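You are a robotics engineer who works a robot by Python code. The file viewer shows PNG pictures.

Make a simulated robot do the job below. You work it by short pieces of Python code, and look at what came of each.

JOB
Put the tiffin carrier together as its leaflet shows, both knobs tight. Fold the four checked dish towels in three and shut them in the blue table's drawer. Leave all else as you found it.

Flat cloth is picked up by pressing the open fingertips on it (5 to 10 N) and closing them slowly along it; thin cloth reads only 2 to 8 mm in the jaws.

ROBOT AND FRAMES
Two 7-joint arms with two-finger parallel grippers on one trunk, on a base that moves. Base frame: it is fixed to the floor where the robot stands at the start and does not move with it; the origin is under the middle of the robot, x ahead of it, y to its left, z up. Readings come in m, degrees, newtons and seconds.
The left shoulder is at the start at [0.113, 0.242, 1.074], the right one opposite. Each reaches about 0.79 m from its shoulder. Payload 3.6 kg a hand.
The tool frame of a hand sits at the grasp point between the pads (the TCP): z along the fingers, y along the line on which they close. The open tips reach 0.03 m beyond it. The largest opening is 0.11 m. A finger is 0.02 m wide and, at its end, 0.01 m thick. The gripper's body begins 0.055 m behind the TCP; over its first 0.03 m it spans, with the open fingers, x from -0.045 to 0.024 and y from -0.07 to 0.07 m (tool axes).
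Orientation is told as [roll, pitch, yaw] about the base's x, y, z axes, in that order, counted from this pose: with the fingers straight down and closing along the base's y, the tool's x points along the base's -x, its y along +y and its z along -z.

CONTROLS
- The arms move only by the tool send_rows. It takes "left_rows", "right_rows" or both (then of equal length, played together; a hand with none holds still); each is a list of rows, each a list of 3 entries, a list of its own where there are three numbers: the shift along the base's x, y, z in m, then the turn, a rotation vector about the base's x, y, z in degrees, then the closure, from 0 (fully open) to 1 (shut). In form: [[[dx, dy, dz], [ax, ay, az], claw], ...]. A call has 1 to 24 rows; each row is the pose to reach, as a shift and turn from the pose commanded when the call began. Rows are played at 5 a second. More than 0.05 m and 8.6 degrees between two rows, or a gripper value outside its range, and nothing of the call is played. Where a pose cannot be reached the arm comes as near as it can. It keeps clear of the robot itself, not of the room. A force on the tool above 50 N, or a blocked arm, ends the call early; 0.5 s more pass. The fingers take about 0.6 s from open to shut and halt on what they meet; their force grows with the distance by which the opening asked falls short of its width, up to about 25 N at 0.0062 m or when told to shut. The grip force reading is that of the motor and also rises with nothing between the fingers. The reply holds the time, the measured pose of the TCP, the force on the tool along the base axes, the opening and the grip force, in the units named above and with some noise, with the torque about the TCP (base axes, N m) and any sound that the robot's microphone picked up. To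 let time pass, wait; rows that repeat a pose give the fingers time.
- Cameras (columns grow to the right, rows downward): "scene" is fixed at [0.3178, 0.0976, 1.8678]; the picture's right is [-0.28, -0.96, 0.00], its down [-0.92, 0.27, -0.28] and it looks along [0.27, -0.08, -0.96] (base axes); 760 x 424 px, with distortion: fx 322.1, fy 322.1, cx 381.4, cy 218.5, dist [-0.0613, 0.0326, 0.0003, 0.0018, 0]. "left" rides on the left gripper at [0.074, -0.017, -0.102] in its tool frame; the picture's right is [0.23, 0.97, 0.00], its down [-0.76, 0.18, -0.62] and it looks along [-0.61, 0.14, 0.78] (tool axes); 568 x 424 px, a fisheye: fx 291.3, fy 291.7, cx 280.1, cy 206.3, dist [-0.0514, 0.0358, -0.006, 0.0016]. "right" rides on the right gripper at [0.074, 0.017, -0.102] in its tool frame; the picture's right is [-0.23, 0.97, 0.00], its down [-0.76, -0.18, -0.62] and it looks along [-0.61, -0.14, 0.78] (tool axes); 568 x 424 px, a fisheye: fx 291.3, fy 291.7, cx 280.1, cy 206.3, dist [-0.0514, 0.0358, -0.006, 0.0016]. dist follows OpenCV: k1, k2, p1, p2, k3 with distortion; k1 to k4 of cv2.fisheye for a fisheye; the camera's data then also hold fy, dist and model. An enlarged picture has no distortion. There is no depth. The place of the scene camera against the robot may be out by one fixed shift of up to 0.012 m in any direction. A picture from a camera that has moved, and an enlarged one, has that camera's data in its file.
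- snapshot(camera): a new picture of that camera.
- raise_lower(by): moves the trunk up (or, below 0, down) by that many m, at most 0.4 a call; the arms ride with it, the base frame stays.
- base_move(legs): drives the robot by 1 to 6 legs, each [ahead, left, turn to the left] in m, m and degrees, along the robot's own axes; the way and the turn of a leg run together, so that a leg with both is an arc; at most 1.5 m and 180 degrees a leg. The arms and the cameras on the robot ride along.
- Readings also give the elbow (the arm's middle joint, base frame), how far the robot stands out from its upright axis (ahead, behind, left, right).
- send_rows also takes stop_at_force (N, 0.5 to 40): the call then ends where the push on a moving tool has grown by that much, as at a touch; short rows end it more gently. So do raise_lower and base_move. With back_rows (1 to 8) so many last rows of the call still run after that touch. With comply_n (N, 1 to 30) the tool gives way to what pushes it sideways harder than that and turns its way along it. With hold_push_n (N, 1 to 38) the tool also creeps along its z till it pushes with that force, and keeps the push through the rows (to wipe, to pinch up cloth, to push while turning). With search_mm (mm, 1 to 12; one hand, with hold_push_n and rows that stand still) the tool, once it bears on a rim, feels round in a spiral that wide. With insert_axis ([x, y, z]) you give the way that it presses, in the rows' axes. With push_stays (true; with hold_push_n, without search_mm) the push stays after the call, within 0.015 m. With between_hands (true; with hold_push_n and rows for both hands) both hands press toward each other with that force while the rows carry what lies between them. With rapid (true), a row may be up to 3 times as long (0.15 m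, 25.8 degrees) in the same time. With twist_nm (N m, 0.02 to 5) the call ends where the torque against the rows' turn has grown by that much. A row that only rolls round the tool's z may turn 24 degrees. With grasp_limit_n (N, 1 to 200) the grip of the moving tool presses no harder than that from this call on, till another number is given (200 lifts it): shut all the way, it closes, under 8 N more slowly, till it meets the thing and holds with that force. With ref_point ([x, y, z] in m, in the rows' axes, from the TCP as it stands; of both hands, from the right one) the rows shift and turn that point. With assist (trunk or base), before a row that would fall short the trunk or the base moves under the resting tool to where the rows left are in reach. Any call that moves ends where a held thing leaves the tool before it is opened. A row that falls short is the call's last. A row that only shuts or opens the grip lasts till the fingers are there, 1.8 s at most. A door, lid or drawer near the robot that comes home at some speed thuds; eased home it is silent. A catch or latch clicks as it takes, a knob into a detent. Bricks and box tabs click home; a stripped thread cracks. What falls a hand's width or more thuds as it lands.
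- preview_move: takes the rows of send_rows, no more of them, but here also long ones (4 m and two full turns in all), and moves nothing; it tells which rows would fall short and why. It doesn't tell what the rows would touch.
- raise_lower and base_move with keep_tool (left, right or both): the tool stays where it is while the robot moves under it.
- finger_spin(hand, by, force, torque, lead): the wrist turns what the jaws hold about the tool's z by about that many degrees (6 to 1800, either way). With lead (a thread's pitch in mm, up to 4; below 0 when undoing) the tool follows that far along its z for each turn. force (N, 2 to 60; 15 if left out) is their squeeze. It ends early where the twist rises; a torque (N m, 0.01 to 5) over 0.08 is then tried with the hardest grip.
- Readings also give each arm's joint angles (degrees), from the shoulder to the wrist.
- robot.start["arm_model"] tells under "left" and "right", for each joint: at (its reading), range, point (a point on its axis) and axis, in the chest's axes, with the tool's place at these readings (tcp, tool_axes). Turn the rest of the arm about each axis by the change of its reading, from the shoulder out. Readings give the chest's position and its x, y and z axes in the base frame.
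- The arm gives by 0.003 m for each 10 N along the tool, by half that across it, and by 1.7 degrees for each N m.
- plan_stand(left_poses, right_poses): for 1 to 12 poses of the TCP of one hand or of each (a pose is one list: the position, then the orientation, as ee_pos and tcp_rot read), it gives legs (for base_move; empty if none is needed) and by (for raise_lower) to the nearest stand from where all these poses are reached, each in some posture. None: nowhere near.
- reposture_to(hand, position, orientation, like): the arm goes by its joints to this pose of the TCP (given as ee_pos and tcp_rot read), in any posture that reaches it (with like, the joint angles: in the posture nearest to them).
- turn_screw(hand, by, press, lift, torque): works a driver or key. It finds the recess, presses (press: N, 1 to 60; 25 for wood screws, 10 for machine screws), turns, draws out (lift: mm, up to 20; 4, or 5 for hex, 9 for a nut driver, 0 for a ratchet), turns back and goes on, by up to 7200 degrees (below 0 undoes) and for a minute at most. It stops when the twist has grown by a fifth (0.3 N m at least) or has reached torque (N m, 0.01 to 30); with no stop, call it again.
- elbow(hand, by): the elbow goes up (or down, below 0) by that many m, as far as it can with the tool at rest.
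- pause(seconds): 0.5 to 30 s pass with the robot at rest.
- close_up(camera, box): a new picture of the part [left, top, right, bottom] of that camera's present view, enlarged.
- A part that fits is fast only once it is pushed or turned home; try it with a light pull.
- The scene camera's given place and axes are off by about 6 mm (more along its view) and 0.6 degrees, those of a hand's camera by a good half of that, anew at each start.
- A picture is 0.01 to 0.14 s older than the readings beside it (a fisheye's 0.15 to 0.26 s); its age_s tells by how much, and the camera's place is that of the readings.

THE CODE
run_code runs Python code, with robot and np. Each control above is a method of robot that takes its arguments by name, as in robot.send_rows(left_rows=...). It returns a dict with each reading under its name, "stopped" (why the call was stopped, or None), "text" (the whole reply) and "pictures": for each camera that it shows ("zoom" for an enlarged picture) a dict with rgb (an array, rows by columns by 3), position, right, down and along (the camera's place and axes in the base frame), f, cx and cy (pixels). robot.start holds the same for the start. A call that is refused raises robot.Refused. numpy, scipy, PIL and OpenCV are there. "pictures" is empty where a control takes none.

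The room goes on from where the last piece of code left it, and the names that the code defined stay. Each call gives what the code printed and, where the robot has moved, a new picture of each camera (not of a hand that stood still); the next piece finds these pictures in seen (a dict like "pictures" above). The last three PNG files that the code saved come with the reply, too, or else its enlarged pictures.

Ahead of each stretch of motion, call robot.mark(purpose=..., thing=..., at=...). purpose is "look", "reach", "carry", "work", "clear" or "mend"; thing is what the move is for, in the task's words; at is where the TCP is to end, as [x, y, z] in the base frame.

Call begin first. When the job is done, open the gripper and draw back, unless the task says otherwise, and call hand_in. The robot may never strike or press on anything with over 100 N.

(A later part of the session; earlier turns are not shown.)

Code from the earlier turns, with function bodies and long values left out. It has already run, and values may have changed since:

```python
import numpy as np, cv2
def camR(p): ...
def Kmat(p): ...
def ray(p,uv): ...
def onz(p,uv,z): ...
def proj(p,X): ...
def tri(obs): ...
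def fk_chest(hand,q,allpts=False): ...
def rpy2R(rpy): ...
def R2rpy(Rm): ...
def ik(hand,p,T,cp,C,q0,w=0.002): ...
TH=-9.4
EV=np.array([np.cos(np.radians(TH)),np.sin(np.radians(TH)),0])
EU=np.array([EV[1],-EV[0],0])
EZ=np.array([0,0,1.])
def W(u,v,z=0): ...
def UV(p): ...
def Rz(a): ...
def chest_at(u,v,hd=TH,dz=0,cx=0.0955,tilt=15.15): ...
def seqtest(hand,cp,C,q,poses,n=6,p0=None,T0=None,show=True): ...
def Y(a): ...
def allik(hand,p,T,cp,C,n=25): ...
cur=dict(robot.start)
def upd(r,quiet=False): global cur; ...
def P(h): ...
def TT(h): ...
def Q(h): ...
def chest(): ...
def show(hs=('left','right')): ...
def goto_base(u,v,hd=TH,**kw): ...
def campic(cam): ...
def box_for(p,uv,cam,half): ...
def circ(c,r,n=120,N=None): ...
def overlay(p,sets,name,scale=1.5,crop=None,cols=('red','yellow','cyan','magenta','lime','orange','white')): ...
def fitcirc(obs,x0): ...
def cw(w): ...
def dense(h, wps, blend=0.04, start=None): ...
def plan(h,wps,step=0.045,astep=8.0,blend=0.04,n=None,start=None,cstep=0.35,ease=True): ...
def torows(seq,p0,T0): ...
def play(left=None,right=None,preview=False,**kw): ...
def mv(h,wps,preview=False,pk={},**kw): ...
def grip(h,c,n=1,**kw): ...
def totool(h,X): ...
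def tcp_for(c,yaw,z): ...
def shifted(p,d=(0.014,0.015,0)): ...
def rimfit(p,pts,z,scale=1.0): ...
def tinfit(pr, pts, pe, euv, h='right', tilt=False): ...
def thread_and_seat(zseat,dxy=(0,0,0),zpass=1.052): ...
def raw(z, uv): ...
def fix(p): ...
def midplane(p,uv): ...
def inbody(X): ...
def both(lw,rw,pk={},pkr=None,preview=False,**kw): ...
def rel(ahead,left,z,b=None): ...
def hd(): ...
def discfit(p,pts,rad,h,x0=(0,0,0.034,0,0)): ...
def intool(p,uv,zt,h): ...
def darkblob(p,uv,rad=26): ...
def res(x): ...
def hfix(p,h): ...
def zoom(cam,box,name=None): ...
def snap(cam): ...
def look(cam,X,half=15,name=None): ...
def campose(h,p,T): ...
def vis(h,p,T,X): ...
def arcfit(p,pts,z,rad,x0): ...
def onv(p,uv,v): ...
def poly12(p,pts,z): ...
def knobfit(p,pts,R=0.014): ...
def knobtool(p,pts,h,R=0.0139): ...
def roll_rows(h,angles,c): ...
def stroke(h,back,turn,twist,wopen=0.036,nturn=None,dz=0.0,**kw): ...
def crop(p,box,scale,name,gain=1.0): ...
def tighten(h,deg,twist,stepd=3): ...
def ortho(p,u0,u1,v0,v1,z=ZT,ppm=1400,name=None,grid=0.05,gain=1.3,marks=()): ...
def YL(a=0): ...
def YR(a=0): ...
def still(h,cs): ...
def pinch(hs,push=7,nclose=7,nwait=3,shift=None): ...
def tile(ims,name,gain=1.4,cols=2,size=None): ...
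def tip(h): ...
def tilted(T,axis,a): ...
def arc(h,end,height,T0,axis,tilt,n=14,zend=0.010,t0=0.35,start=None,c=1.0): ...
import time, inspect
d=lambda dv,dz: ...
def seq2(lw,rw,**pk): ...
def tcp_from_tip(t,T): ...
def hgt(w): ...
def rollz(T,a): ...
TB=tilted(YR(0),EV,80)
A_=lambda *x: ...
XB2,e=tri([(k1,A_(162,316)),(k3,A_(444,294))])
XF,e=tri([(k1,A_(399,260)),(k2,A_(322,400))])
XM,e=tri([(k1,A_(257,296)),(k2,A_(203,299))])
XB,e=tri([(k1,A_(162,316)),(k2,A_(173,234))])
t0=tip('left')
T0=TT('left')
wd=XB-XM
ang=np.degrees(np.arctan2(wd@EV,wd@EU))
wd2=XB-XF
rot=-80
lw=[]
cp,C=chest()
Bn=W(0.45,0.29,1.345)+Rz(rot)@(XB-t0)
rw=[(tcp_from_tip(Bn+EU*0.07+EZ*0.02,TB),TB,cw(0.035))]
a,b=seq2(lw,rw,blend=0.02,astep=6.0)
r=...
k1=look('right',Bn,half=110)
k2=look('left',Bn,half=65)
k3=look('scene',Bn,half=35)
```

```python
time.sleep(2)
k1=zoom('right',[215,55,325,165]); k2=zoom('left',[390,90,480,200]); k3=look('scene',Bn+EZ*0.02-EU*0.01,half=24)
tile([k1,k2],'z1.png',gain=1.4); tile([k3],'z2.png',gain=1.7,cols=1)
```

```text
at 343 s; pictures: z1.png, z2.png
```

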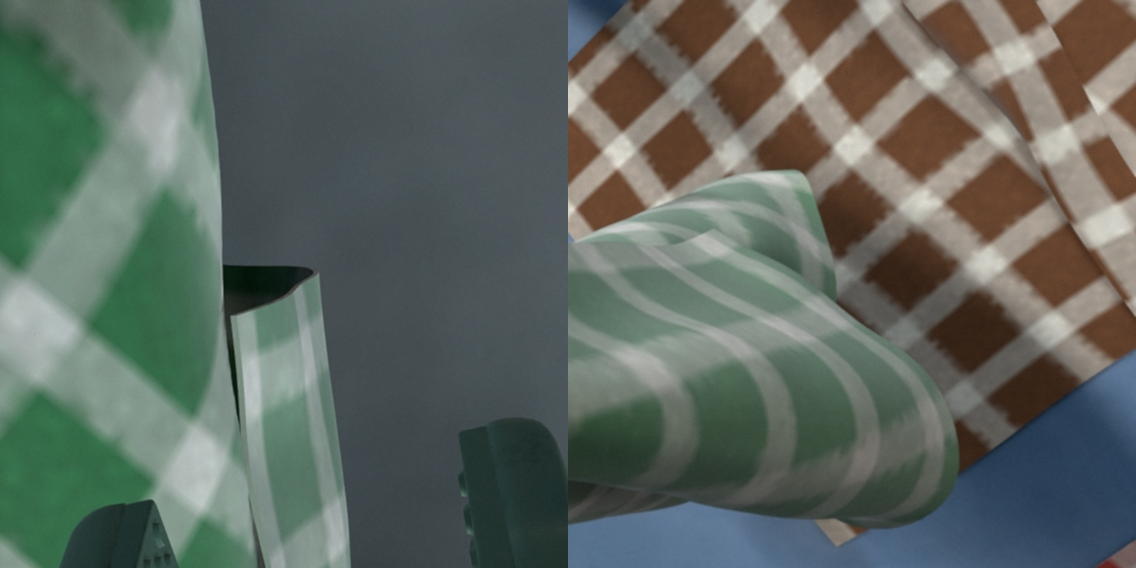

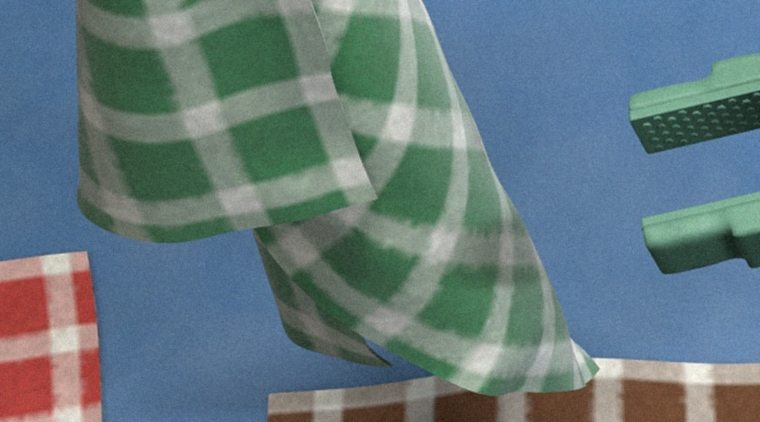

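```python
XB,e=tri([(k1,A_(231,316)),(k2,A_(713-568,228)),(k3,A_(376,198))]); print('B',np.round(UV(XB),4),np.round(e,4))
XB2,e=tri([(k1,A_(231,316)),(k3,A_(376,198))]); print('B r+s',np.round(UV(XB2),4),np.round(e,4))
XB3,e=tri([(k2,A_(713-568,228)),(k3,A_(376,198))]); print('B l+s',np.round(UV(XB3),4),np.round(e,4))
X,e=tri([(k1,A_(302,325)),(k3,A_(238,203))]); print('wing x1',np.round(UV(X),4),np.round(e,4))
X,e=tri([(k2,A_(801-568,294)),(k3,A_(238,203))]); print('wing x1 l',np.round(UV(X),4),np.round(e,4))
X,e=tri([(k1,A_(262,540)),(k3,A_(317,90))]); print('wing edge up',np.round(UV(X),4),np.round(e,4))
# lobe crossing candidates
for pa in [(197,465),(155,118),(30,325)]:
    best=[]
    for pb in [(398,122),(440,243),(460,135),(387,322),(482,357),(302,243),(505,250),(400,15),(337,20)]:
        X,e=tri([(k1,A_(*pa)),(k3,A_(*pb))]); best.append((round(e[0],4),pb,np.round(UV(X),3).tolist()))
    print(pa,sorted(best)[:4])
print(UV(k1['position']),UV(tip('right')))
for t in (0.15,0.18,0.2,0.22): print(np.round(UV(k1['position']+ray(k1,A_(222,330))[0]*t),4),np.round(UV(k1['position']+ray(k1,A_(236,420))[0]*t),4))
```

```text
B [0.4612 0.2694 1.0903] [0.0017 0.0034 0.0035]
B r+s [0.4577 0.2706 1.0895] [0.0011 0.0011]
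B l+s [0.461  0.2661 1.0968] [0.0026 0.0026]
wing x1 [0.4152 0.2645 1.1014] [0.0004 0.0004]
wing x1 l [0.4246 0.2574 1.118 ] [0.0066 0.0066]
wing edge up [0.4499 0.2786 1.134 ] [0.0009 0.0009]
(197, 465) [(0.0001, (398, 122), [0.471, 0.282, 1.111]), (0.0001, (460, 135), [0.49, 0.278, 1.106]), (0.0133, (337, 20), [0.453, 0.297, 1.124]), (0.0161, (400, 15), [0.472, 0.295, 1.121])]
(155, 118) [(0.0007, (440, 243), [0.472, 0.272, 1.057]), (0.0014, (505, 250), [0.494, 0.268, 1.057]), (0.0015, (302, 243), [0.425, 0.28, 1.057]), (0.0141, (387, 322), [0.452, 0.264, 1.05])]
(30, 325) [(0.0007, (398, 122), [0.465, 0.304, 1.083]), (0.0007, (460, 135), [0.485, 0.297, 1.08]), (0.0132, (337, 20), [0.447, 0.322, 1.093]), (0.0161, (400, 15), [0.467, 0.318, 1.092])]
[0.687  0.2357 1.0575] [0.5415 0.253  1.105 ]
[0.5406 0.2599 1.0796] [0.5425 0.2607 1.0892]
[0.5113 0.2648 1.084 ] [0.5136 0.2657 1.0956]
[0.4918 0.268  1.0869] [0.4944 0.269  1.0998]
[0.4723 0.2712 1.0899] [0.4751 0.2723 1.104 ]
at 343 s; pictures: none, as the robot has not moved
```

```python
TB2=tilted(TB,EZ,-12); print(np.round([TB2[:,2]@EU,TB2[:,2]@EV,TB2[2,2]],2))
c=cw(0.035)
sq=plan('right',[(tcp_from_tip(W(0.478,0.246,1.107),TB2),TB2,c)],step=0.03)
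for t in [(0.473,0.254,1.106),(0.468,0.2625,1.105),(0.457,0.265,1.104),(0.445,0.267,1.103),(0.435,0.268,1.103),(0.435,0.268,1.103),(0.435,0.268,1.103)]:
    sq.append((tcp_from_tip(W(*t),TB2),TB2,c))
r=play(right=sq,preview=True)
if 'every row' in r['text']:
    r=play(right=sq); show(['right'])
    k1=look('right',tip('right'),half=75); k3=look('scene',tip('right'),half=24)
    tile([k1],'z1.png',gain=1.4,cols=1); tile([k3],'z2.png',gain=1.7,cols=1)
```

```text
[-0.96  0.2  -0.17]
PREVIEW every row is in reach
  >> right joints allow a turn about the tool's z of: [150.0, -310.0]
right p [0.8896 0.161  1.109 ] uv [0.4687 0.2607 1.109 ] rot [1.3, -79.8, 67.3] F [2.6, 2.3, 0.4] M [-0.28, 0.25, 0.31] w 0.0348 g 0.0 q [ 75.  41. -61. 114. -86.  36. 146.] el [0.89 0.08 1.06]
t 345.2 base [0.4101, 0.2512, -10.9] [ 0.458  -0.2271] chest [0.4732, 0.2431, 1.1591] tilt 10.0
at 345 s; pictures: scene, right, z1.png, z2.png
```

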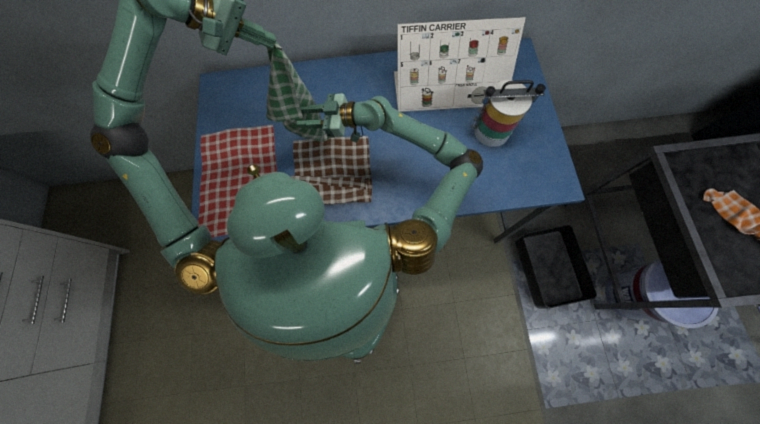

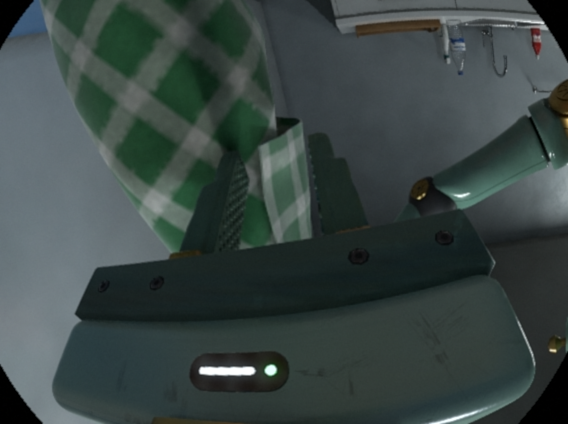

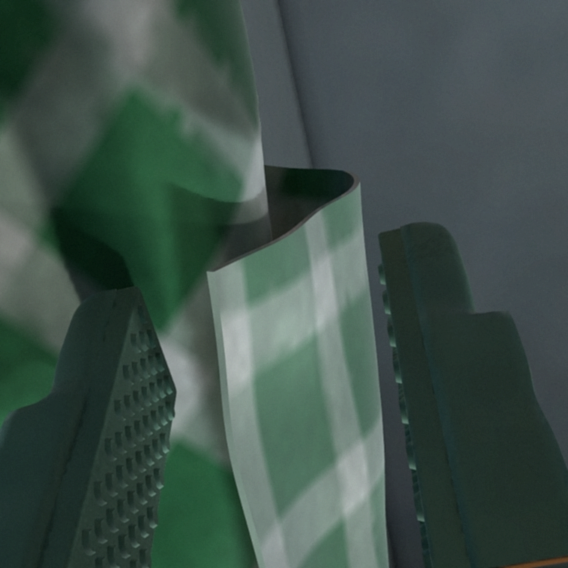

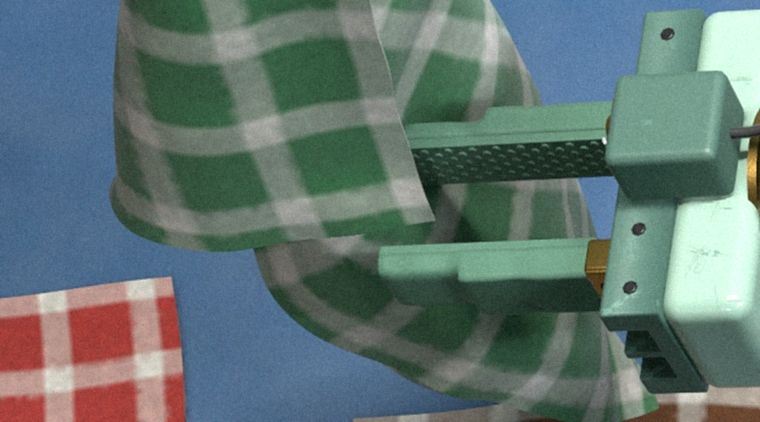

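```python
from scipy.spatial.transform import Rotation as Rot
def slerp(T0,T1,f): return Rot.from_rotvec(Rot.from_matrix(T1@T0.T).as_rotvec()*f).as_matrix()@T0
robot.mark(purpose='reach',thing='green checked towel, second corner',at=list(P('right')))
r=play(right=[(tcp_from_tip(W(0.431,0.269,1.103),TB2),TB2,cw(0.018)),(tcp_from_tip(W(0.431,0.271,1.103),TB2),TB2,1.0),(tcp_from_tip(W(0.431,0.271,1.103),TB2),TB2,1.0)]); show(['right'])
TsL=tilted(YR(0),EV,-50)
TLf=tilted(TsL,EU,30); TRf=tilted(YR(0),EU,30)
print(np.round([TLf[:,2]@EU,TLf[:,2]@EV,TLf[2,2]],2),np.round([TLf[:,0]@EU,TLf[:,0]@EV,TLf[2,0]],2))
tl0,tr0=tip('left'),tip('right'); TL0,TR0=TT('left'),TT('right')
d0=tr0-tl0; L0=np.linalg.norm(d0); ph0=np.arctan2(d0[2],d0@EU); dv0=d0@EV
n=16; a=[];b=[]
for s in np.linspace(0,1,n+1)[1:]:
    f=0.5*s+0.5*(3*s*s-2*s**3)
    tl=tl0+(W(0.335,0.29,1.345)-tl0)*f; tl[2]=tl0[2]+(1.30-tl0[2])*f**2
    ph=ph0*(1-f); Ln=(L0-0.002)+(0.243-L0+0.002)*f-0.02*np.sin(np.pi*f)
    tr=tl+Ln*(np.cos(ph)*EU+np.sin(ph)*EZ)+EV*dv0*(1-f)
    Tl,Tr=slerp(TL0,TLf,f),slerp(TR0,TRf,f)
    a.append((tcp_from_tip(tl,Tl),Tl,1.0)); b.append((tcp_from_tip(tr,Tr),Tr,1.0))
def maxstep(sq,h):
    q=[(P(h),TT(h))]+[(p,T) for p,T,_ in sq]
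    return round(max(np.linalg.norm(y[0]-x[0]) for x,y in zip(q,q[1:])),4),round(max(np.degrees(Rot.from_matrix(y[1]@x[1].T).magnitude()) for x,y in zip(q,q[1:])),1)
print(L0,maxstep(a,'left'),maxstep(b,'right'))
r=play(left=a,right=b,preview=True)
if 'every row' in r['text'] and cur['right_gripper_width']>0.0005 and max(maxstep(a,'left')[1],maxstep(b,'right')[1])<8.5:
    robot.mark(purpose='work',thing='green checked towel, spreading it',at=list(b[-1][0]))
    r=play(left=a,right=b); show()
```

```text
>> right joints allow a turn about the tool's z of: [150.0, -310.0]
right p [0.8931 0.164  1.1094] uv [0.4652 0.2636 1.1094] rot [-1.3, -80.3, 69.9] F [2.5, 2.4, 0.4] M [-0.29, 0.24, 0.28] w 0.0019 g 25.3 q [ 74.  40. -61. 114. -86.  35. 145.] el [0.89 0.08 1.06]
t 346.0 base [0.4101, 0.2512, -10.9] [ 0.458  -0.2271] chest [0.4732, 0.2433, 1.1591] tilt 10.0
[ 0.77  0.32 -0.56] [ 0.64 -0.38  0.66]
0.2432193782183615 (np.float64(0.01), np.float64(4.1)) (np.float64(0.0201), np.float64(6.4))
PREVIEW every row is in reach
  >> left joints allow a turn about the tool's z of: [100.0, -250.0]
  >> right joints allow a turn about the tool's z of: [90.0, -280.0]
left p [0.9333 0.3154 1.3193] uv [0.3093 0.2786 1.3193] rot [-41.7, 41.5, 49.4] F [0.0, -1.6, -1.0] M [-0.15, 0.02, -0.07] w 0.0024 g 25.2 q [125.  52. -73.  94. -79.  82. -73.] el [-0.01  0.06  1.26]
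right p [0.8839 0.0514 1.3298] uv [0.5778 0.2729 1.3298] rot [-30.1, 0.1, 80.3] F [1.5, 2.5, -0.9] M [-0.04, 0.13, -0.07] w 0.0019 g 25.6 q [ 149.   24.  -94.   84. -113.  118.  109.] el [0.81 0.04 1.38]
t 349.7 base [0.4101, 0.2512, -10.9] [ 0.458  -0.2271] chest [0.4732, 0.2431, 1.1591] tilt 10.0
at 350 s; pictures: scene, right, left
```

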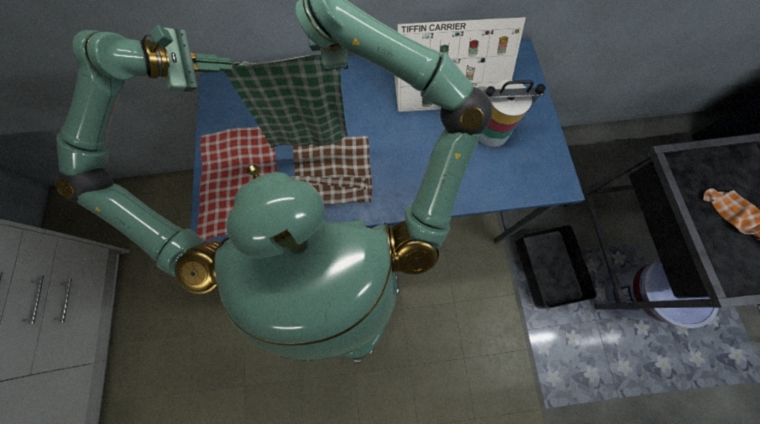

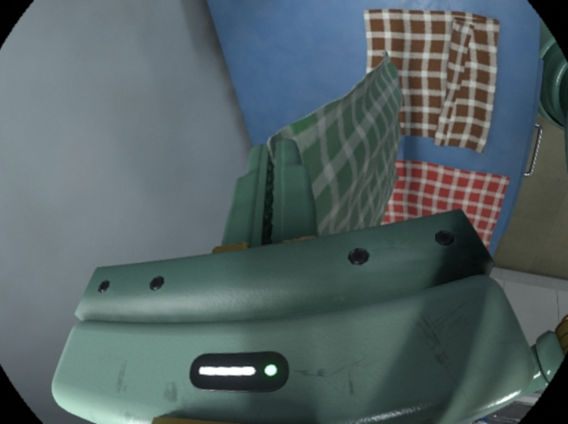

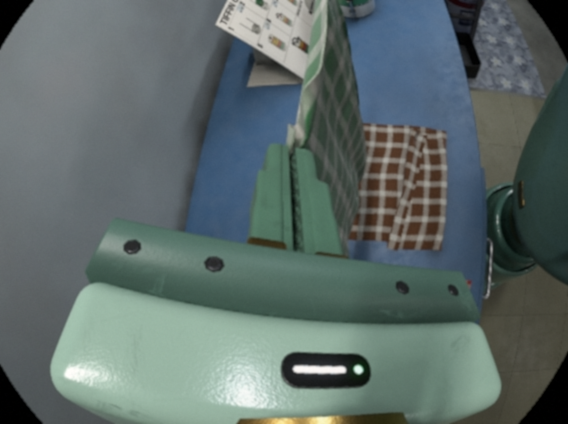

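```python
robot.mark(purpose='carry',thing='green checked towel',at=list(W(0.80,-0.02,0.87)))
r=goto_base(0.795,-0.315,TH); print(r['stopped']); show()
def tipseq(h,pts,Ts,c=1.0): return [(tcp_from_tip(t,T),T,c) for t,T in zip(pts,Ts)]
def smooth(f): return 3*f*f-2*f**3
tl0,tr0=tip('left'),tip('right'); TL0,TR0=TT('left'),TT('right')
uL,uR=0.675,0.918
TLa=tilted(TsL,EU,35); TRa=tilted(YR(0),EU,38)
TLe=tilted(YR(0),EV,-45); TRe=YR(0)
a=[];b=[]
for s in np.linspace(0,1,11)[1:]:
    f=smooth(s)
    for out,t0,u,T0,T1,dz in ((a,tl0,uL,TL0,TLa,0.003),(b,tr0,uR,TR0,TRa,-0.003)):
        t=t0+(W(u,0.39,1.245+dz)-t0)*f; T=slerp(T0,T1,f); out.append((tcp_from_tip(t,T),T,1.0))
n=18
for s in np.linspace(0,1,n+1)[1:]:
    f=0.6*s+0.4*smooth(s)
    for out,u,T0,T1,dz in ((a,uL,TLa,TLe,0.003),(b,uR,TRa,TRe,-0.003)):
        t=W(u,0.39-0.415*f,1.245+dz-0.405*f); T=slerp(T0,T1,min(1,f*1.3)); out.append((tcp_from_tip(t,T),T,1.0))
print(maxstep(a,'left'),maxstep(b,'right'))
r=play(left=a,right=b,preview=True)
```

```text
None
left p [0.7922 0.012  1.3192] uv [0.6316 0.1889 1.3192] rot [-41.8, 41.5, 50.7] F [-0.3, -1.8, -0.4] M [-0.09, 0.01, -0.01] w 0.0024 g 25.2 q [125.  52. -73.  94. -79.  82. -73.] el [ 0.32 -0.04  1.26]
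right p [ 0.7488 -0.2533  1.33  ] uv [0.9005 0.1894 1.33  ] rot [-30.0, 0.1, 81.7] F [1.4, 2.6, -1.0] M [-0.03, 0.11, -0.05] w 0.0019 g 25.5 q [ 149.   24.  -94.   84. -113.  118.  109.] el [ 1.13 -0.03  1.38]
t 352.4 base [0.2731, -0.0566, -9.3] [ 0.7841 -0.312 ] chest [0.3335, -0.0712, 1.1589] tilt 10.0
(np.float64(0.0374), np.float64(3.1)) (np.float64(0.0369), np.float64(3.3))
PREVIEW every row is in reach
at 352 s; pictures: scene, right, left
```

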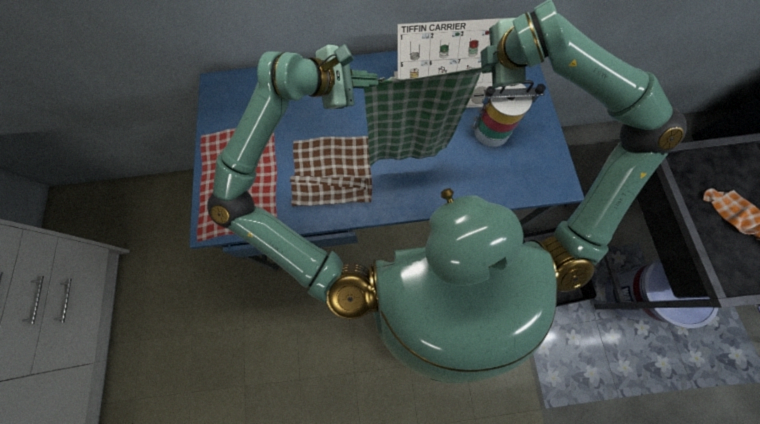

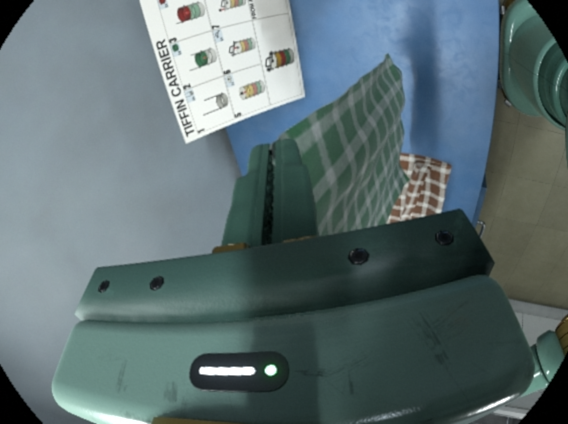

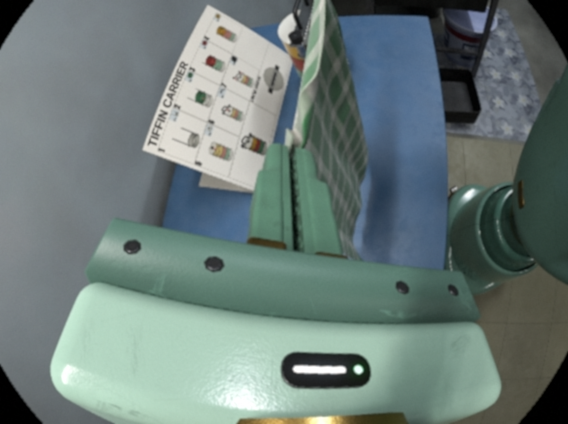

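```python
cp,C=chest()
seqtest('left',cp,C,Q('left'),[(str(i),a[i][0],a[i][1]) for i in (9,15,21,27)])
seqtest('right',cp,C,Q('right'),[(str(i),b[i][0],b[i][1]) for i in (9,15,21,27)])
r=play(left=a[:10],right=b[:10])
r=play(left=a[10:],right=b[10:]); show()
ortho(zoom('scene',[335,95,500,245]),0.58,1.05,-0.1,0.47,name='z2.png');
```

```text
9        [ 117.   25.  -77.   43.  -79.   84. -109.] e 0.0000 0.0 worst 0.0000 elbow [0.44 0.05 1.25]
15       [106.  49. -79.  93. -80.  70. -78.] e 0.0000 0.0 worst 0.0000 elbow [ 0.33 -0.01  1.19]
21       [ 92.  65. -87. 126. -86.  57. -55.] e 0.0000 0.0 worst 0.0000 elbow [ 0.28 -0.07  1.13]
27       [  73.   72. -101.  140. -113.   38.  -39.] e 0.0000 0.0 worst 0.0000 elbow [ 0.26 -0.12  1.09]
9        [ 131.   14.  -96.   54. -120.   96.  101.] e 0.0000 0.0 worst 0.0000 elbow [1.08 0.03 1.31]
15       [ 128.   30.  -97.   93. -118.  103.  121.] e 0.0000 0.0 worst 0.0000 elbow [1.16 0.02 1.28]
21       [ 112.   38.  -98.  123. -117.  101.  143.] e 0.0000 0.0 worst 0.0000 elbow [1.2  0.03 1.21]
27       [  95.   37. -109.  142. -139.   96.  169.] e 0.0000 0.0 worst 0.0000 elbow [1.19 0.03 1.12]
  >> left joints allow a turn about the tool's z of: [60.0, -280.0]
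  >> right joints allow a turn about the tool's z of: [80.0, -270.0]
  >> left joints allow a turn about the tool's z of: [150.0, -220.0]
  >> right joints allow a turn about the tool's z of: [30.0, -360.0]
left p [0.5782 0.0284 0.8679] uv [ 0.6504 -0.0249  0.8679] rot [0.0, 45.4, 80.9] F [-0.6, -2.6, -0.2] M [-0.12, -0.01, 0.06] w 0.0024 g 25.4 q [  73.   72. -100.  141. -113.   37.  -39.] el [ 0.26 -0.12  1.09]
right p [ 0.5341 -0.2356  0.8731] uv [ 0.9181 -0.0253  0.8731] rot [-0.2, -0.1, 80.4] F [0.9, 2.9, -0.4] M [0.05, 0.04, 0.01] w 0.0019 g 24.8 q [  95.   37. -108.  142. -139.   96.  169.] el [1.2  0.03 1.12]
t 360.5 base [0.273, -0.0566, -9.3] [ 0.7841 -0.3121] chest [0.3336, -0.0722, 1.1579] tilt 10.1
at 360 s; pictures: scene, right, left, z2.png
```

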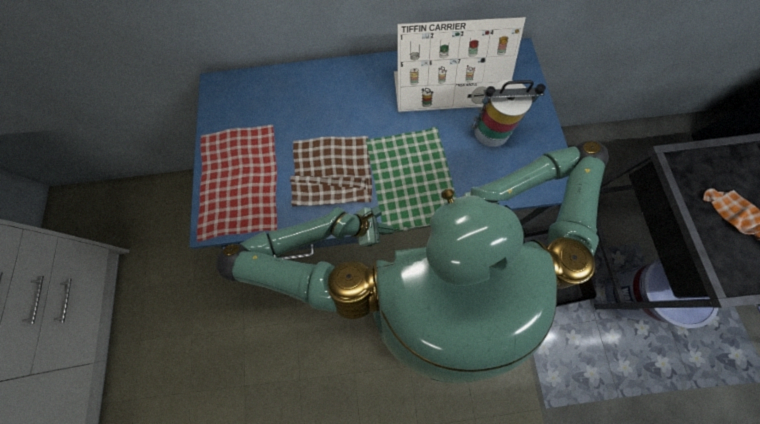

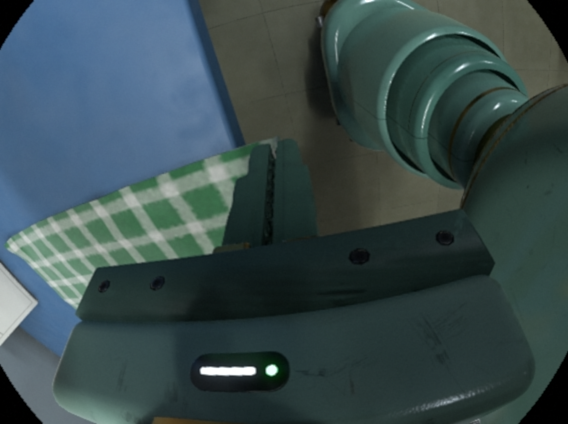

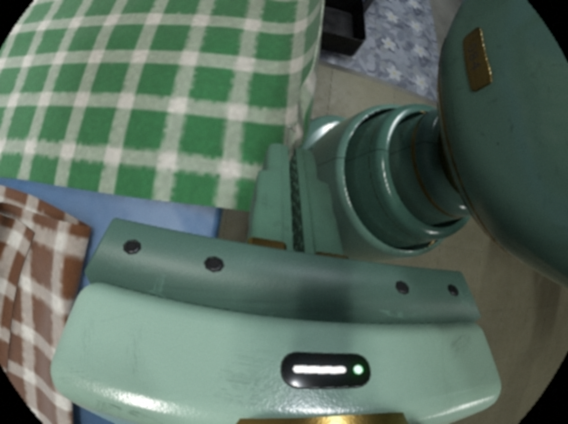

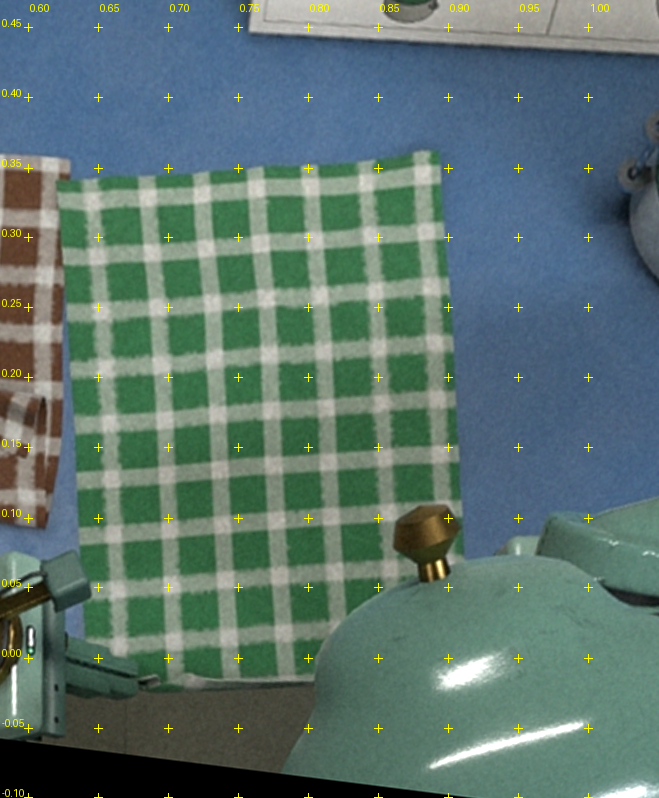

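```python
def chest_at(u,v,heading,dz=0.0):
    b=cur['robot x, y, heading']; cp,C=chest(); R=Rz(heading-b[2])
    return W(u,v,0)+R@(cp-np.array([b[0],b[1],0]))+EZ*dz,R@C
TH45=tilted(YR(0),EU,45)
for (u,v,hh) in [(0.78,-0.40,TH),(0.70,-0.50,TH),(0.62,-0.55,TH),(0.75,-0.45,TH+25)]:
    cp,C=chest_at(u,v,hh); print('stand',u,v,hh)
    q=seqtest('left',cp,C,Q('left'),[('pre',W(0.311,-0.11,0.78),TH45),('grip',W(0.311,-0.067,0.738),TH45),('mid',W(0.311,-0.19,0.738),TH45),('out',W(0.311,-0.31,0.738),TH45)])
hz=look('scene',W(0.31,-0.03,0.75),half=45,name='z1.png')
```

```text
stand 0.78 -0.4 -9.4
pre      [ 109.  122. -145.  122. -162.   16.  -51.] e 0.0099 2.5 worst 0.0099 elbow [ 0.27 -0.47  1.11]
grip     [ 104.  104. -145.  113. -162.   12.  -35.] e 0.0273 9.5 worst 0.0273 elbow [ 0.24 -0.37  1.13]
mid      [  98.  127. -145.  120. -162.    4.  -49.] e 0.0311 6.7 worst 0.0311 elbow [ 0.28 -0.49  1.14]
out      [  86.  139. -145.  119. -162.  -11.  -51.] e 0.0456 8.1 worst 0.0456 elbow [ 0.32 -0.54  1.19]
stand 0.7 -0.5 -9.4
pre      [ -21.   26.   19.  123. -162.   60. -107.] e 0.0026 1.9 worst 0.0026 elbow [ 0.32 -0.54  0.9 ]
grip     [ -11.   27.   11.  110. -162.   54. -107.] e 0.0028 2.1 worst 0.0028 elbow [ 0.32 -0.49  0.89]
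mid      [ -32.   11.   25.  124. -155.   52. -123.] e 0.0000 0.0 worst 0.0022 elbow [ 0.39 -0.6   0.91]
out      [ -55.    9.   28.  127. -129.   32. -136.] e 0.0000 0.0 worst 0.0000 elbow [ 0.4  -0.69  1.  ]
stand 0.62 -0.55 -9.4
pre      [ -10.   31.    5.  119. -162.   58.  -99.] e 0.0142 10.4 worst 0.0142 elbow [ 0.22 -0.53  0.9 ]
grip     [  -0.   30.   -3.  105. -162.   52.  -99.] e 0.0123 9.6 worst 0.0139 elbow [ 0.23 -0.49  0.88]
mid      [ -20.   -9.   25.  123. -162.   60. -143.] e 0.0080 5.7 worst 0.0124 elbow [ 0.42 -0.6   0.87]
out      [ -37.  -21.   30.  133. -153.   58. -156.] e 0.0000 0.0 worst 0.0063 elbow [ 0.48 -0.67  0.94]
stand 0.75 -0.45 15.6
pre      [  25.   57.  -45.  112. -162.   45.  -73.] e 0.0000 0.0 worst 0.0000 elbow [ 0.25 -0.52  0.98]
grip     [  30.   47.  -49.   98. -160.   41.  -77.] e 0.0000 0.0 worst 0.0000 elbow [ 0.27 -0.48  0.95]
mid      [  -3.   56.  -24.  115. -162.   36.  -80.] e 0.0000 0.0 worst 0.0000 elbow [ 0.28 -0.6   0.97]
out      [ -42.   59.    1.  122. -162.   19.  -76.] e 0.0000 0.0 worst 0.0000 elbow [ 0.3  -0.69  1.03]
at 360 s; pictures: z1.png
```

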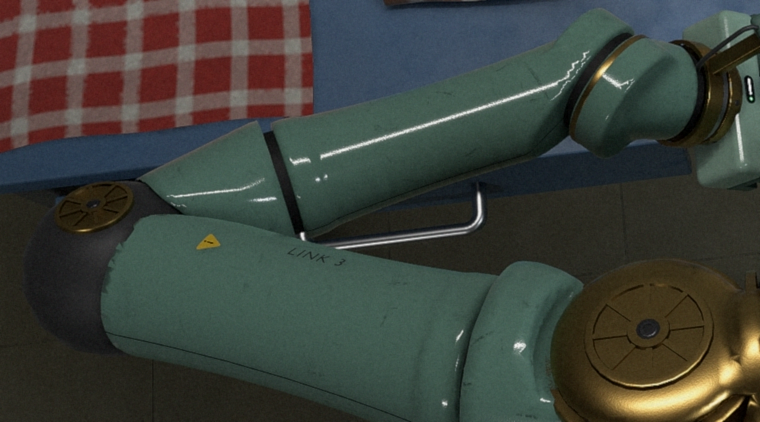

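```python
for tl,sd in [(30,0),(30,-15)]:
  THh=tilted(tilted(YR(0),EV,sd),EU,tl)
  for (u,v,hh) in [(0.47,-0.60,TH),(0.47,-0.66,TH)]:
    cp,C=chest_at(u,v,hh); print('stand',u,v,hh,'tilt',tl,sd)
    q=seqtest('left',cp,C,Q('left'),[('up',W(0.35,-0.25,0.93),YR(0)),('pre',W(0.311,-0.095,0.79),THh),('grip',W(0.311,-0.063,0.74),THh),('mid',W(0.311,-0.19,0.74),THh),('out',W(0.311,-0.30,0.74),THh)])
for pt in [(474,229),(325,247),(478,185)]: print(np.round(UV(onz(hz,A_(*pt),0.725)),4))
```

```text
stand 0.47 -0.6 -9.4 tilt 30 0
up       [ 136.   23. -136.  133.  -96.   55.  -11.] e 0.0000 0.0 worst 0.0020 elbow [ 0.13 -0.27  1.31]
pre      [ 110.   22. -145.  110. -158.   55.   16.] e 0.0000 0.0 worst 0.0000 elbow [ 0.14 -0.22  1.18]
grip     [ 101.   19. -144.   96. -157.   48.   15.] e 0.0000 0.0 worst 0.0000 elbow [ 0.15 -0.22  1.14]
mid      [ 102.   20. -145.  117. -162.   65.   19.] e 0.0112 7.9 worst 0.0112 elbow [ 0.15 -0.22  1.14]
out      [ 100.   10. -145.  129. -162.   82.   27.] e 0.0273 15.5 worst 0.0273 elbow [ 0.19 -0.21  1.13]
stand 0.47 -0.66 -9.4 tilt 30 0
up       [ 106.   36. -104.  120. -119.   94.  -35.] e 0.0000 0.0 worst 0.0000 elbow [ 0.07 -0.31  1.18]
pre      [  88.   34. -111.   96. -156.   67.  -23.] e 0.0000 0.0 worst 0.0000 elbow [ 0.08 -0.31  1.09]
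grip     [  82.   28. -110.   81. -153.   57.  -25.] e 0.0000 0.0 worst 0.0000 elbow [ 0.11 -0.31  1.05]
mid      [ 102.   20. -145.  108. -162.   58.   18.] e 0.0043 3.2 worst 0.0043 elbow [ 0.14 -0.28  1.14]
out      [ 102.   17. -145.  123. -162.   72.   21.] e 0.0178 11.6 worst 0.0178 elbow [ 0.16 -0.27  1.14]
stand 0.47 -0.6 -9.4 tilt 30 -15
up       [ 136.   23. -136.  133.  -96.   55.  -11.] e 0.0000 0.0 worst 0.0020 elbow [ 0.13 -0.27  1.31]
pre      [ 100.   40. -131.  110. -162.   43.    4.] e 0.0000 0.0 worst 0.0000 elbow [ 0.05 -0.26  1.13]
grip     [  92.   34. -130.   96. -160.   34.    5.] e 0.0000 0.0 worst 0.0000 elbow [ 0.08 -0.25  1.1 ]
mid      [  48.   54.  -79.  117. -162.   57.  -38.] e 0.0108 8.0 worst 0.0108 elbow [-0.   -0.39  1.  ]
out      [ -29.   14.   -2.  130. -162.   63. -112.] e 0.0189 12.8 worst 0.0189 elbow [ 0.16 -0.69  0.9 ]
stand 0.47 -0.66 -9.4 tilt 30 -15
up       [ 106.   36. -104.  120. -119.   94.  -35.] e 0.0000 0.0 worst 0.0000 elbow [ 0.07 -0.31  1.18]
pre      [  82.   42. -103.   97. -147.   48.  -30.] e 0.0000 0.0 worst 0.0000 elbow [ 0.05 -0.34  1.07]
grip     [  77.   35. -103.   81. -141.   39.  -35.] e 0.0000 0.0 worst 0.0000 elbow [ 0.08 -0.33  1.04]
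mid      [  64.   48.  -94.  108. -162.   53.  -28.] e 0.0043 3.4 worst 0.0043 elbow [ 0.02 -0.39  1.02]
out      [  14.   52.  -46.  123. -162.   60.  -58.] e 0.0161 11.4 worst 0.0161 elbow [-0.   -0.54  0.95]
[ 0.374  -0.0487  0.725 ]
[ 0.2575 -0.0484  0.725 ]
[ 0.3793 -0.0141  0.725 ]
at 360 s; pictures: none, as the robot has not moved
```

```python
def HT(t): return tilted(YR(0),EU,t)
for (u,v,hh) in [(0.48,-0.53,TH),(0.48,-0.56,TH),(0.52,-0.53,TH)]:
    cp,C=chest_at(u,v,hh); print('stand',u,v,hh)
    q=seqtest('left',cp,C,[95,30,-95,120,-125,100,-35],[('up',W(0.36,-0.2,0.93),HT(0)),('pre',W(0.315,-0.085,0.80),HT(25)),('grip',W(0.315,-0.058,0.745),HT(25)),('mid',W(0.315,-0.17,0.747),HT(10)),('out',W(0.315,-0.295,0.747),HT(0))])
```

```text
stand 0.48 -0.53 -9.4
up       [  98.   39.  -96.  137. -129.  105.  -25.] e 0.0000 0.0 worst 0.0000 elbow [ 0.07 -0.19  1.14]
pre      [ 100.   37. -129.  122. -162.   73.   -4.] e 0.0000 0.0 worst 0.0000 elbow [ 0.08 -0.18  1.14]
grip     [  94.   32. -131.  109. -162.   64.   -1.] e 0.0000 0.0 worst 0.0000 elbow [ 0.1  -0.17  1.11]
mid      [  95.   35. -133.  123. -154.   69.   -1.] e 0.0000 0.0 worst 0.0000 elbow [ 0.09 -0.18  1.11]
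out      [  88.   34. -137.  137. -162.   77.    7.] e 0.0000 0.0 worst 0.0000 elbow [ 0.09 -0.19  1.08]
stand 0.48 -0.56 -9.4
up       [  98.   39.  -96.  131. -128.  104.  -30.] e 0.0000 0.0 worst 0.0000 elbow [ 0.07 -0.22  1.14]
pre      [  88.   41. -112.  116. -162.   78.  -21.] e 0.0000 0.0 worst 0.0000 elbow [ 0.06 -0.23  1.09]
grip     [  82.   37. -112.  103. -162.   69.  -20.] e 0.0000 0.0 worst 0.0000 elbow [ 0.08 -0.23  1.06]
mid      [  82.   41. -115.  118. -155.   78.  -20.] e 0.0000 0.0 worst 0.0000 elbow [ 0.06 -0.24  1.07]
out      [  77.   43. -120.  133. -160.   85.  -12.] e 0.0000 0.0 worst 0.0000 elbow [ 0.05 -0.26  1.05]
stand 0.52 -0.53 -9.4
up       [  99.   48.  -97.  140. -129.  103.  -30.] e 0.0000 0.0 worst 0.0000 elbow [ 0.07 -0.22  1.15]
pre      [ 104.   42. -134.  123. -162.   67.   -4.] e 0.0000 0.0 worst 0.0000 elbow [ 0.09 -0.2   1.15]
grip     [ 100.   34. -140.  110. -162.   56.    6.] e 0.0000 0.0 worst 0.0000 elbow [ 0.13 -0.18  1.13]
mid      [ 102.   36. -144.  125. -154.   59.    4.] e 0.0000 0.0 worst 0.0000 elbow [ 0.11 -0.19  1.14]
out      [  94.   40. -145.  138. -162.   70.    7.] e 0.0010 0.6 worst 0.0010 elbow [ 0.1 -0.2  1.1]
at 360 s; pictures: none, as the robot has not moved
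```

```python
pl,pr=P('left'),P('right'); TL,TR=TT('left'),TT('right'); c=cw(0.03)
lw=[(pl-TL[:,2]*0.04,TL,c),(W(0.64,0.06,0.95),YR(0),c)]; rw=[(pr+EZ*0.04,TR,c),(W(0.925,0.06,0.95),YR(0),c)]
a,b=seq2(lw,rw,blend=0.02)
a=[(pl,TL,c)]+[(p,T,c) for p,T,_ in a]; b=[(pr,TR,c)]+[(p,T,c) for p,T,_ in b]
robot.mark(purpose='clear',thing='green checked towel',at=list(lw[-1][0]))
r=play(left=a,right=b)
robot.mark(purpose='reach',thing="blue table's drawer handle",at=list(W(0.315,-0.058,0.745)))
r=goto_base(0.47,-0.57,TH); print(r['stopped'])
T22=HT(22); c=cw(0.026)
pre=W(0.315,-0.049,0.725)-T22[:,2]*0.085
sq=plan('left',[(pre,T22,c)]); sq+=[sq[-1]]
r=play(left=sq,preview=True)
if 'every row' in r['text']:
    r=play(left=sq); show()
    hl=look('left',W(0.315,-0.049,0.725),half=90,name='z1.png')
    ortho(zoom('scene',[335,95,500,245]),0.58,1.05,-0.1,0.47,name='z2.png');
```

```text
>> left joints allow a turn about the tool's z of: [140.0, -240.0]
  >> right joints allow a turn about the tool's z of: [50.0, -330.0]
None
PREVIEW every row is in reach
  >> left joints allow a turn about the tool's z of: [180.0, -210.0]
left p [0.5779 0.3687 0.804 ] uv [ 0.3147 -0.0808  0.804 ] rot [-22.0, -0.1, 80.7] F [0.4, 0.5, 0.0] M [-0.06, 0.04, -0.02] w 0.0274 g 0.0 q [  89.   39. -111.  112. -155.   77.  -24.] el [ 0.06 -0.23  1.1 ]
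right p [0.4136 0.0899 0.9495] uv [ 0.6166 -0.1973  0.9495] rot [0.1, -0.1, 80.2] F [0.5, 0.1, -0.2] M [-0.01, 0.08, 0.01] w 0.03 g 0.0 q [ 106.   40. -100.  129. -121.   99.  149.] el [ 0.9  -0.23  1.18]
t 368.7 base [0.0657, 0.2879, -9.5] [ 0.4781 -0.5729] chest [0.1299, 0.2753, 1.1591] tilt 10.0
at 369 s; pictures: scene, right, left, z1.png, z2.png
```

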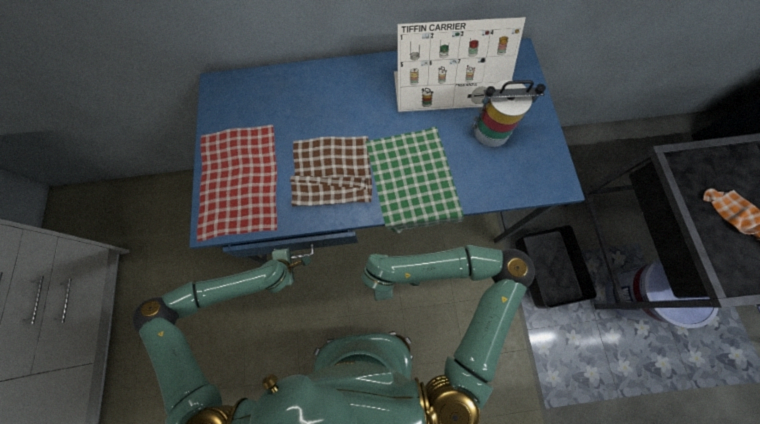

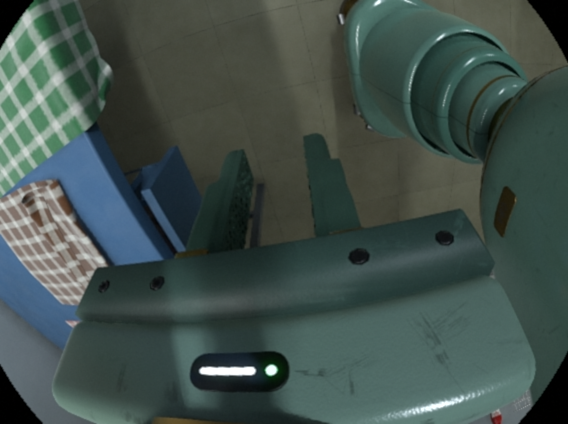

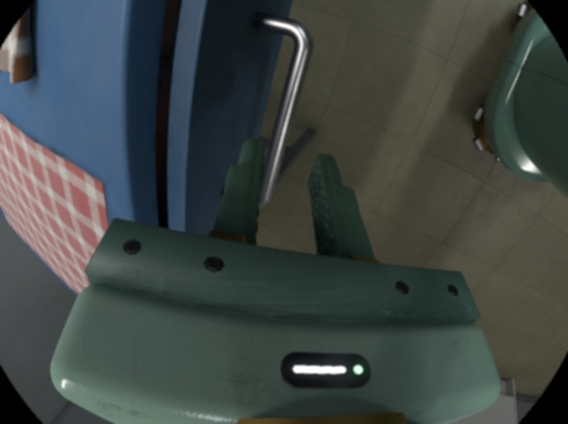

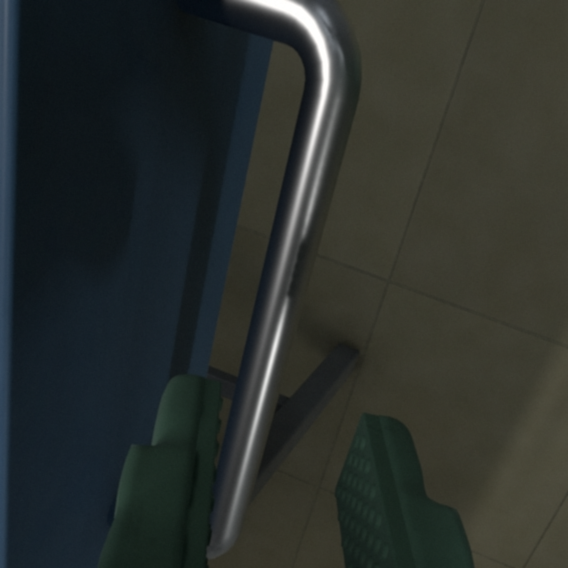

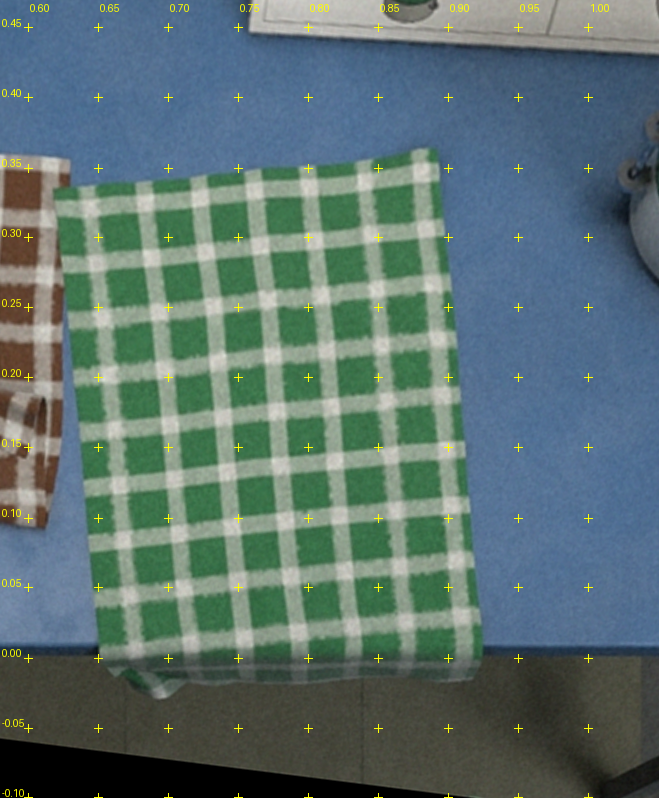

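```python
for z in (0.72,0.725,0.73,0.735):
    print(z,[np.round(UV(onz(hl,A_(*pt),z))[:2],4).tolist() for pt in [(333,90),(285,270),(245,450)]], np.round(totool('left',onz(hl,A_(285,270),z)),4) if False else '')
X=onz(hl,A_(285,270),0.728); print('in tool',np.round(TT('left').T@(X-P('left')),4))
```

```text
0.72 [[0.3683, -0.0454], [0.3282, -0.0448], [0.2751, -0.0463]] 
0.725 [[0.3689, -0.0468], [0.3298, -0.0462], [0.2782, -0.0477]] 
0.73 [[0.3694, -0.0482], [0.3315, -0.0477], [0.2812, -0.0491]] 
0.735 [[0.37, -0.0497], [0.3332, -0.0491], [0.2843, -0.0505]] 
in tool [ 0.0163 -0.0028  0.0831]
at 369 s; pictures: none, as the robot has not moved
```

```python
bar=W(0.315,-0.0475,0.728); c=cw(0.026)
g=bar-T22[:,2]*0.018
sq=plan('left',[(g,T22,c)],step=0.028); sq+=[(g,T22,1.0),(g,T22,1.0)]
r=play(left=sq); show(['left'])
if 0.005<cur['left_gripper_width']<0.015:
    wps=[]
    for dv,t in [(0.04,22),(0.14,8),(0.245,0)]:
        T=HT(t); wps.append((bar-EV*dv-T[:,2]*0.018,T,1.0))
    robot.mark(purpose='work',thing="blue table's drawer, pulling it open",at=list(wps[-1][0]))
    sq=plan('left',wps,step=0.025)
    r=play(left=sq,preview=True)
    if 'every row' in r['text']:
        r=play(left=sq); show(['left'])
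```

```text
>> left joints allow a turn about the tool's z of: [180.0, -210.0]
left p [0.6038 0.3642 0.7438] uv [ 0.3149 -0.0545  0.7438] rot [-21.9, 0.1, 81.1] F [1.4, -1.4, 0.3] M [-0.05, 0.03, 0.31] w 0.0118 g 24.7 q [  81.   35. -110.   98. -155.   69.  -25.] el [ 0.08 -0.23  1.06]
t 371.1 base [0.0657, 0.2879, -9.5] [ 0.4781 -0.5729] chest [0.1304, 0.2751, 1.159] tilt 10.0
PREVIEW every row is in reach
  >> left joints allow a turn about the tool's z of: [190.0, -190.0]
left p [0.3742 0.4027 0.747 ] uv [ 0.3144 -0.2873  0.747 ] rot [-0.9, 0.4, 80.8] F [12.0, -0.1, -2.5] M [-0.14, -0.21, 0.47] w 0.0118 g 25.2 q [  77.   42. -118.  131. -159.   85.  -14.] el [ 0.05 -0.26  1.05]
t 373.8 base [0.0657, 0.2879, -9.5] [ 0.4781 -0.5729] chest [0.1311, 0.2755, 1.1588] tilt 10.1
at 374 s; pictures: scene, left
```

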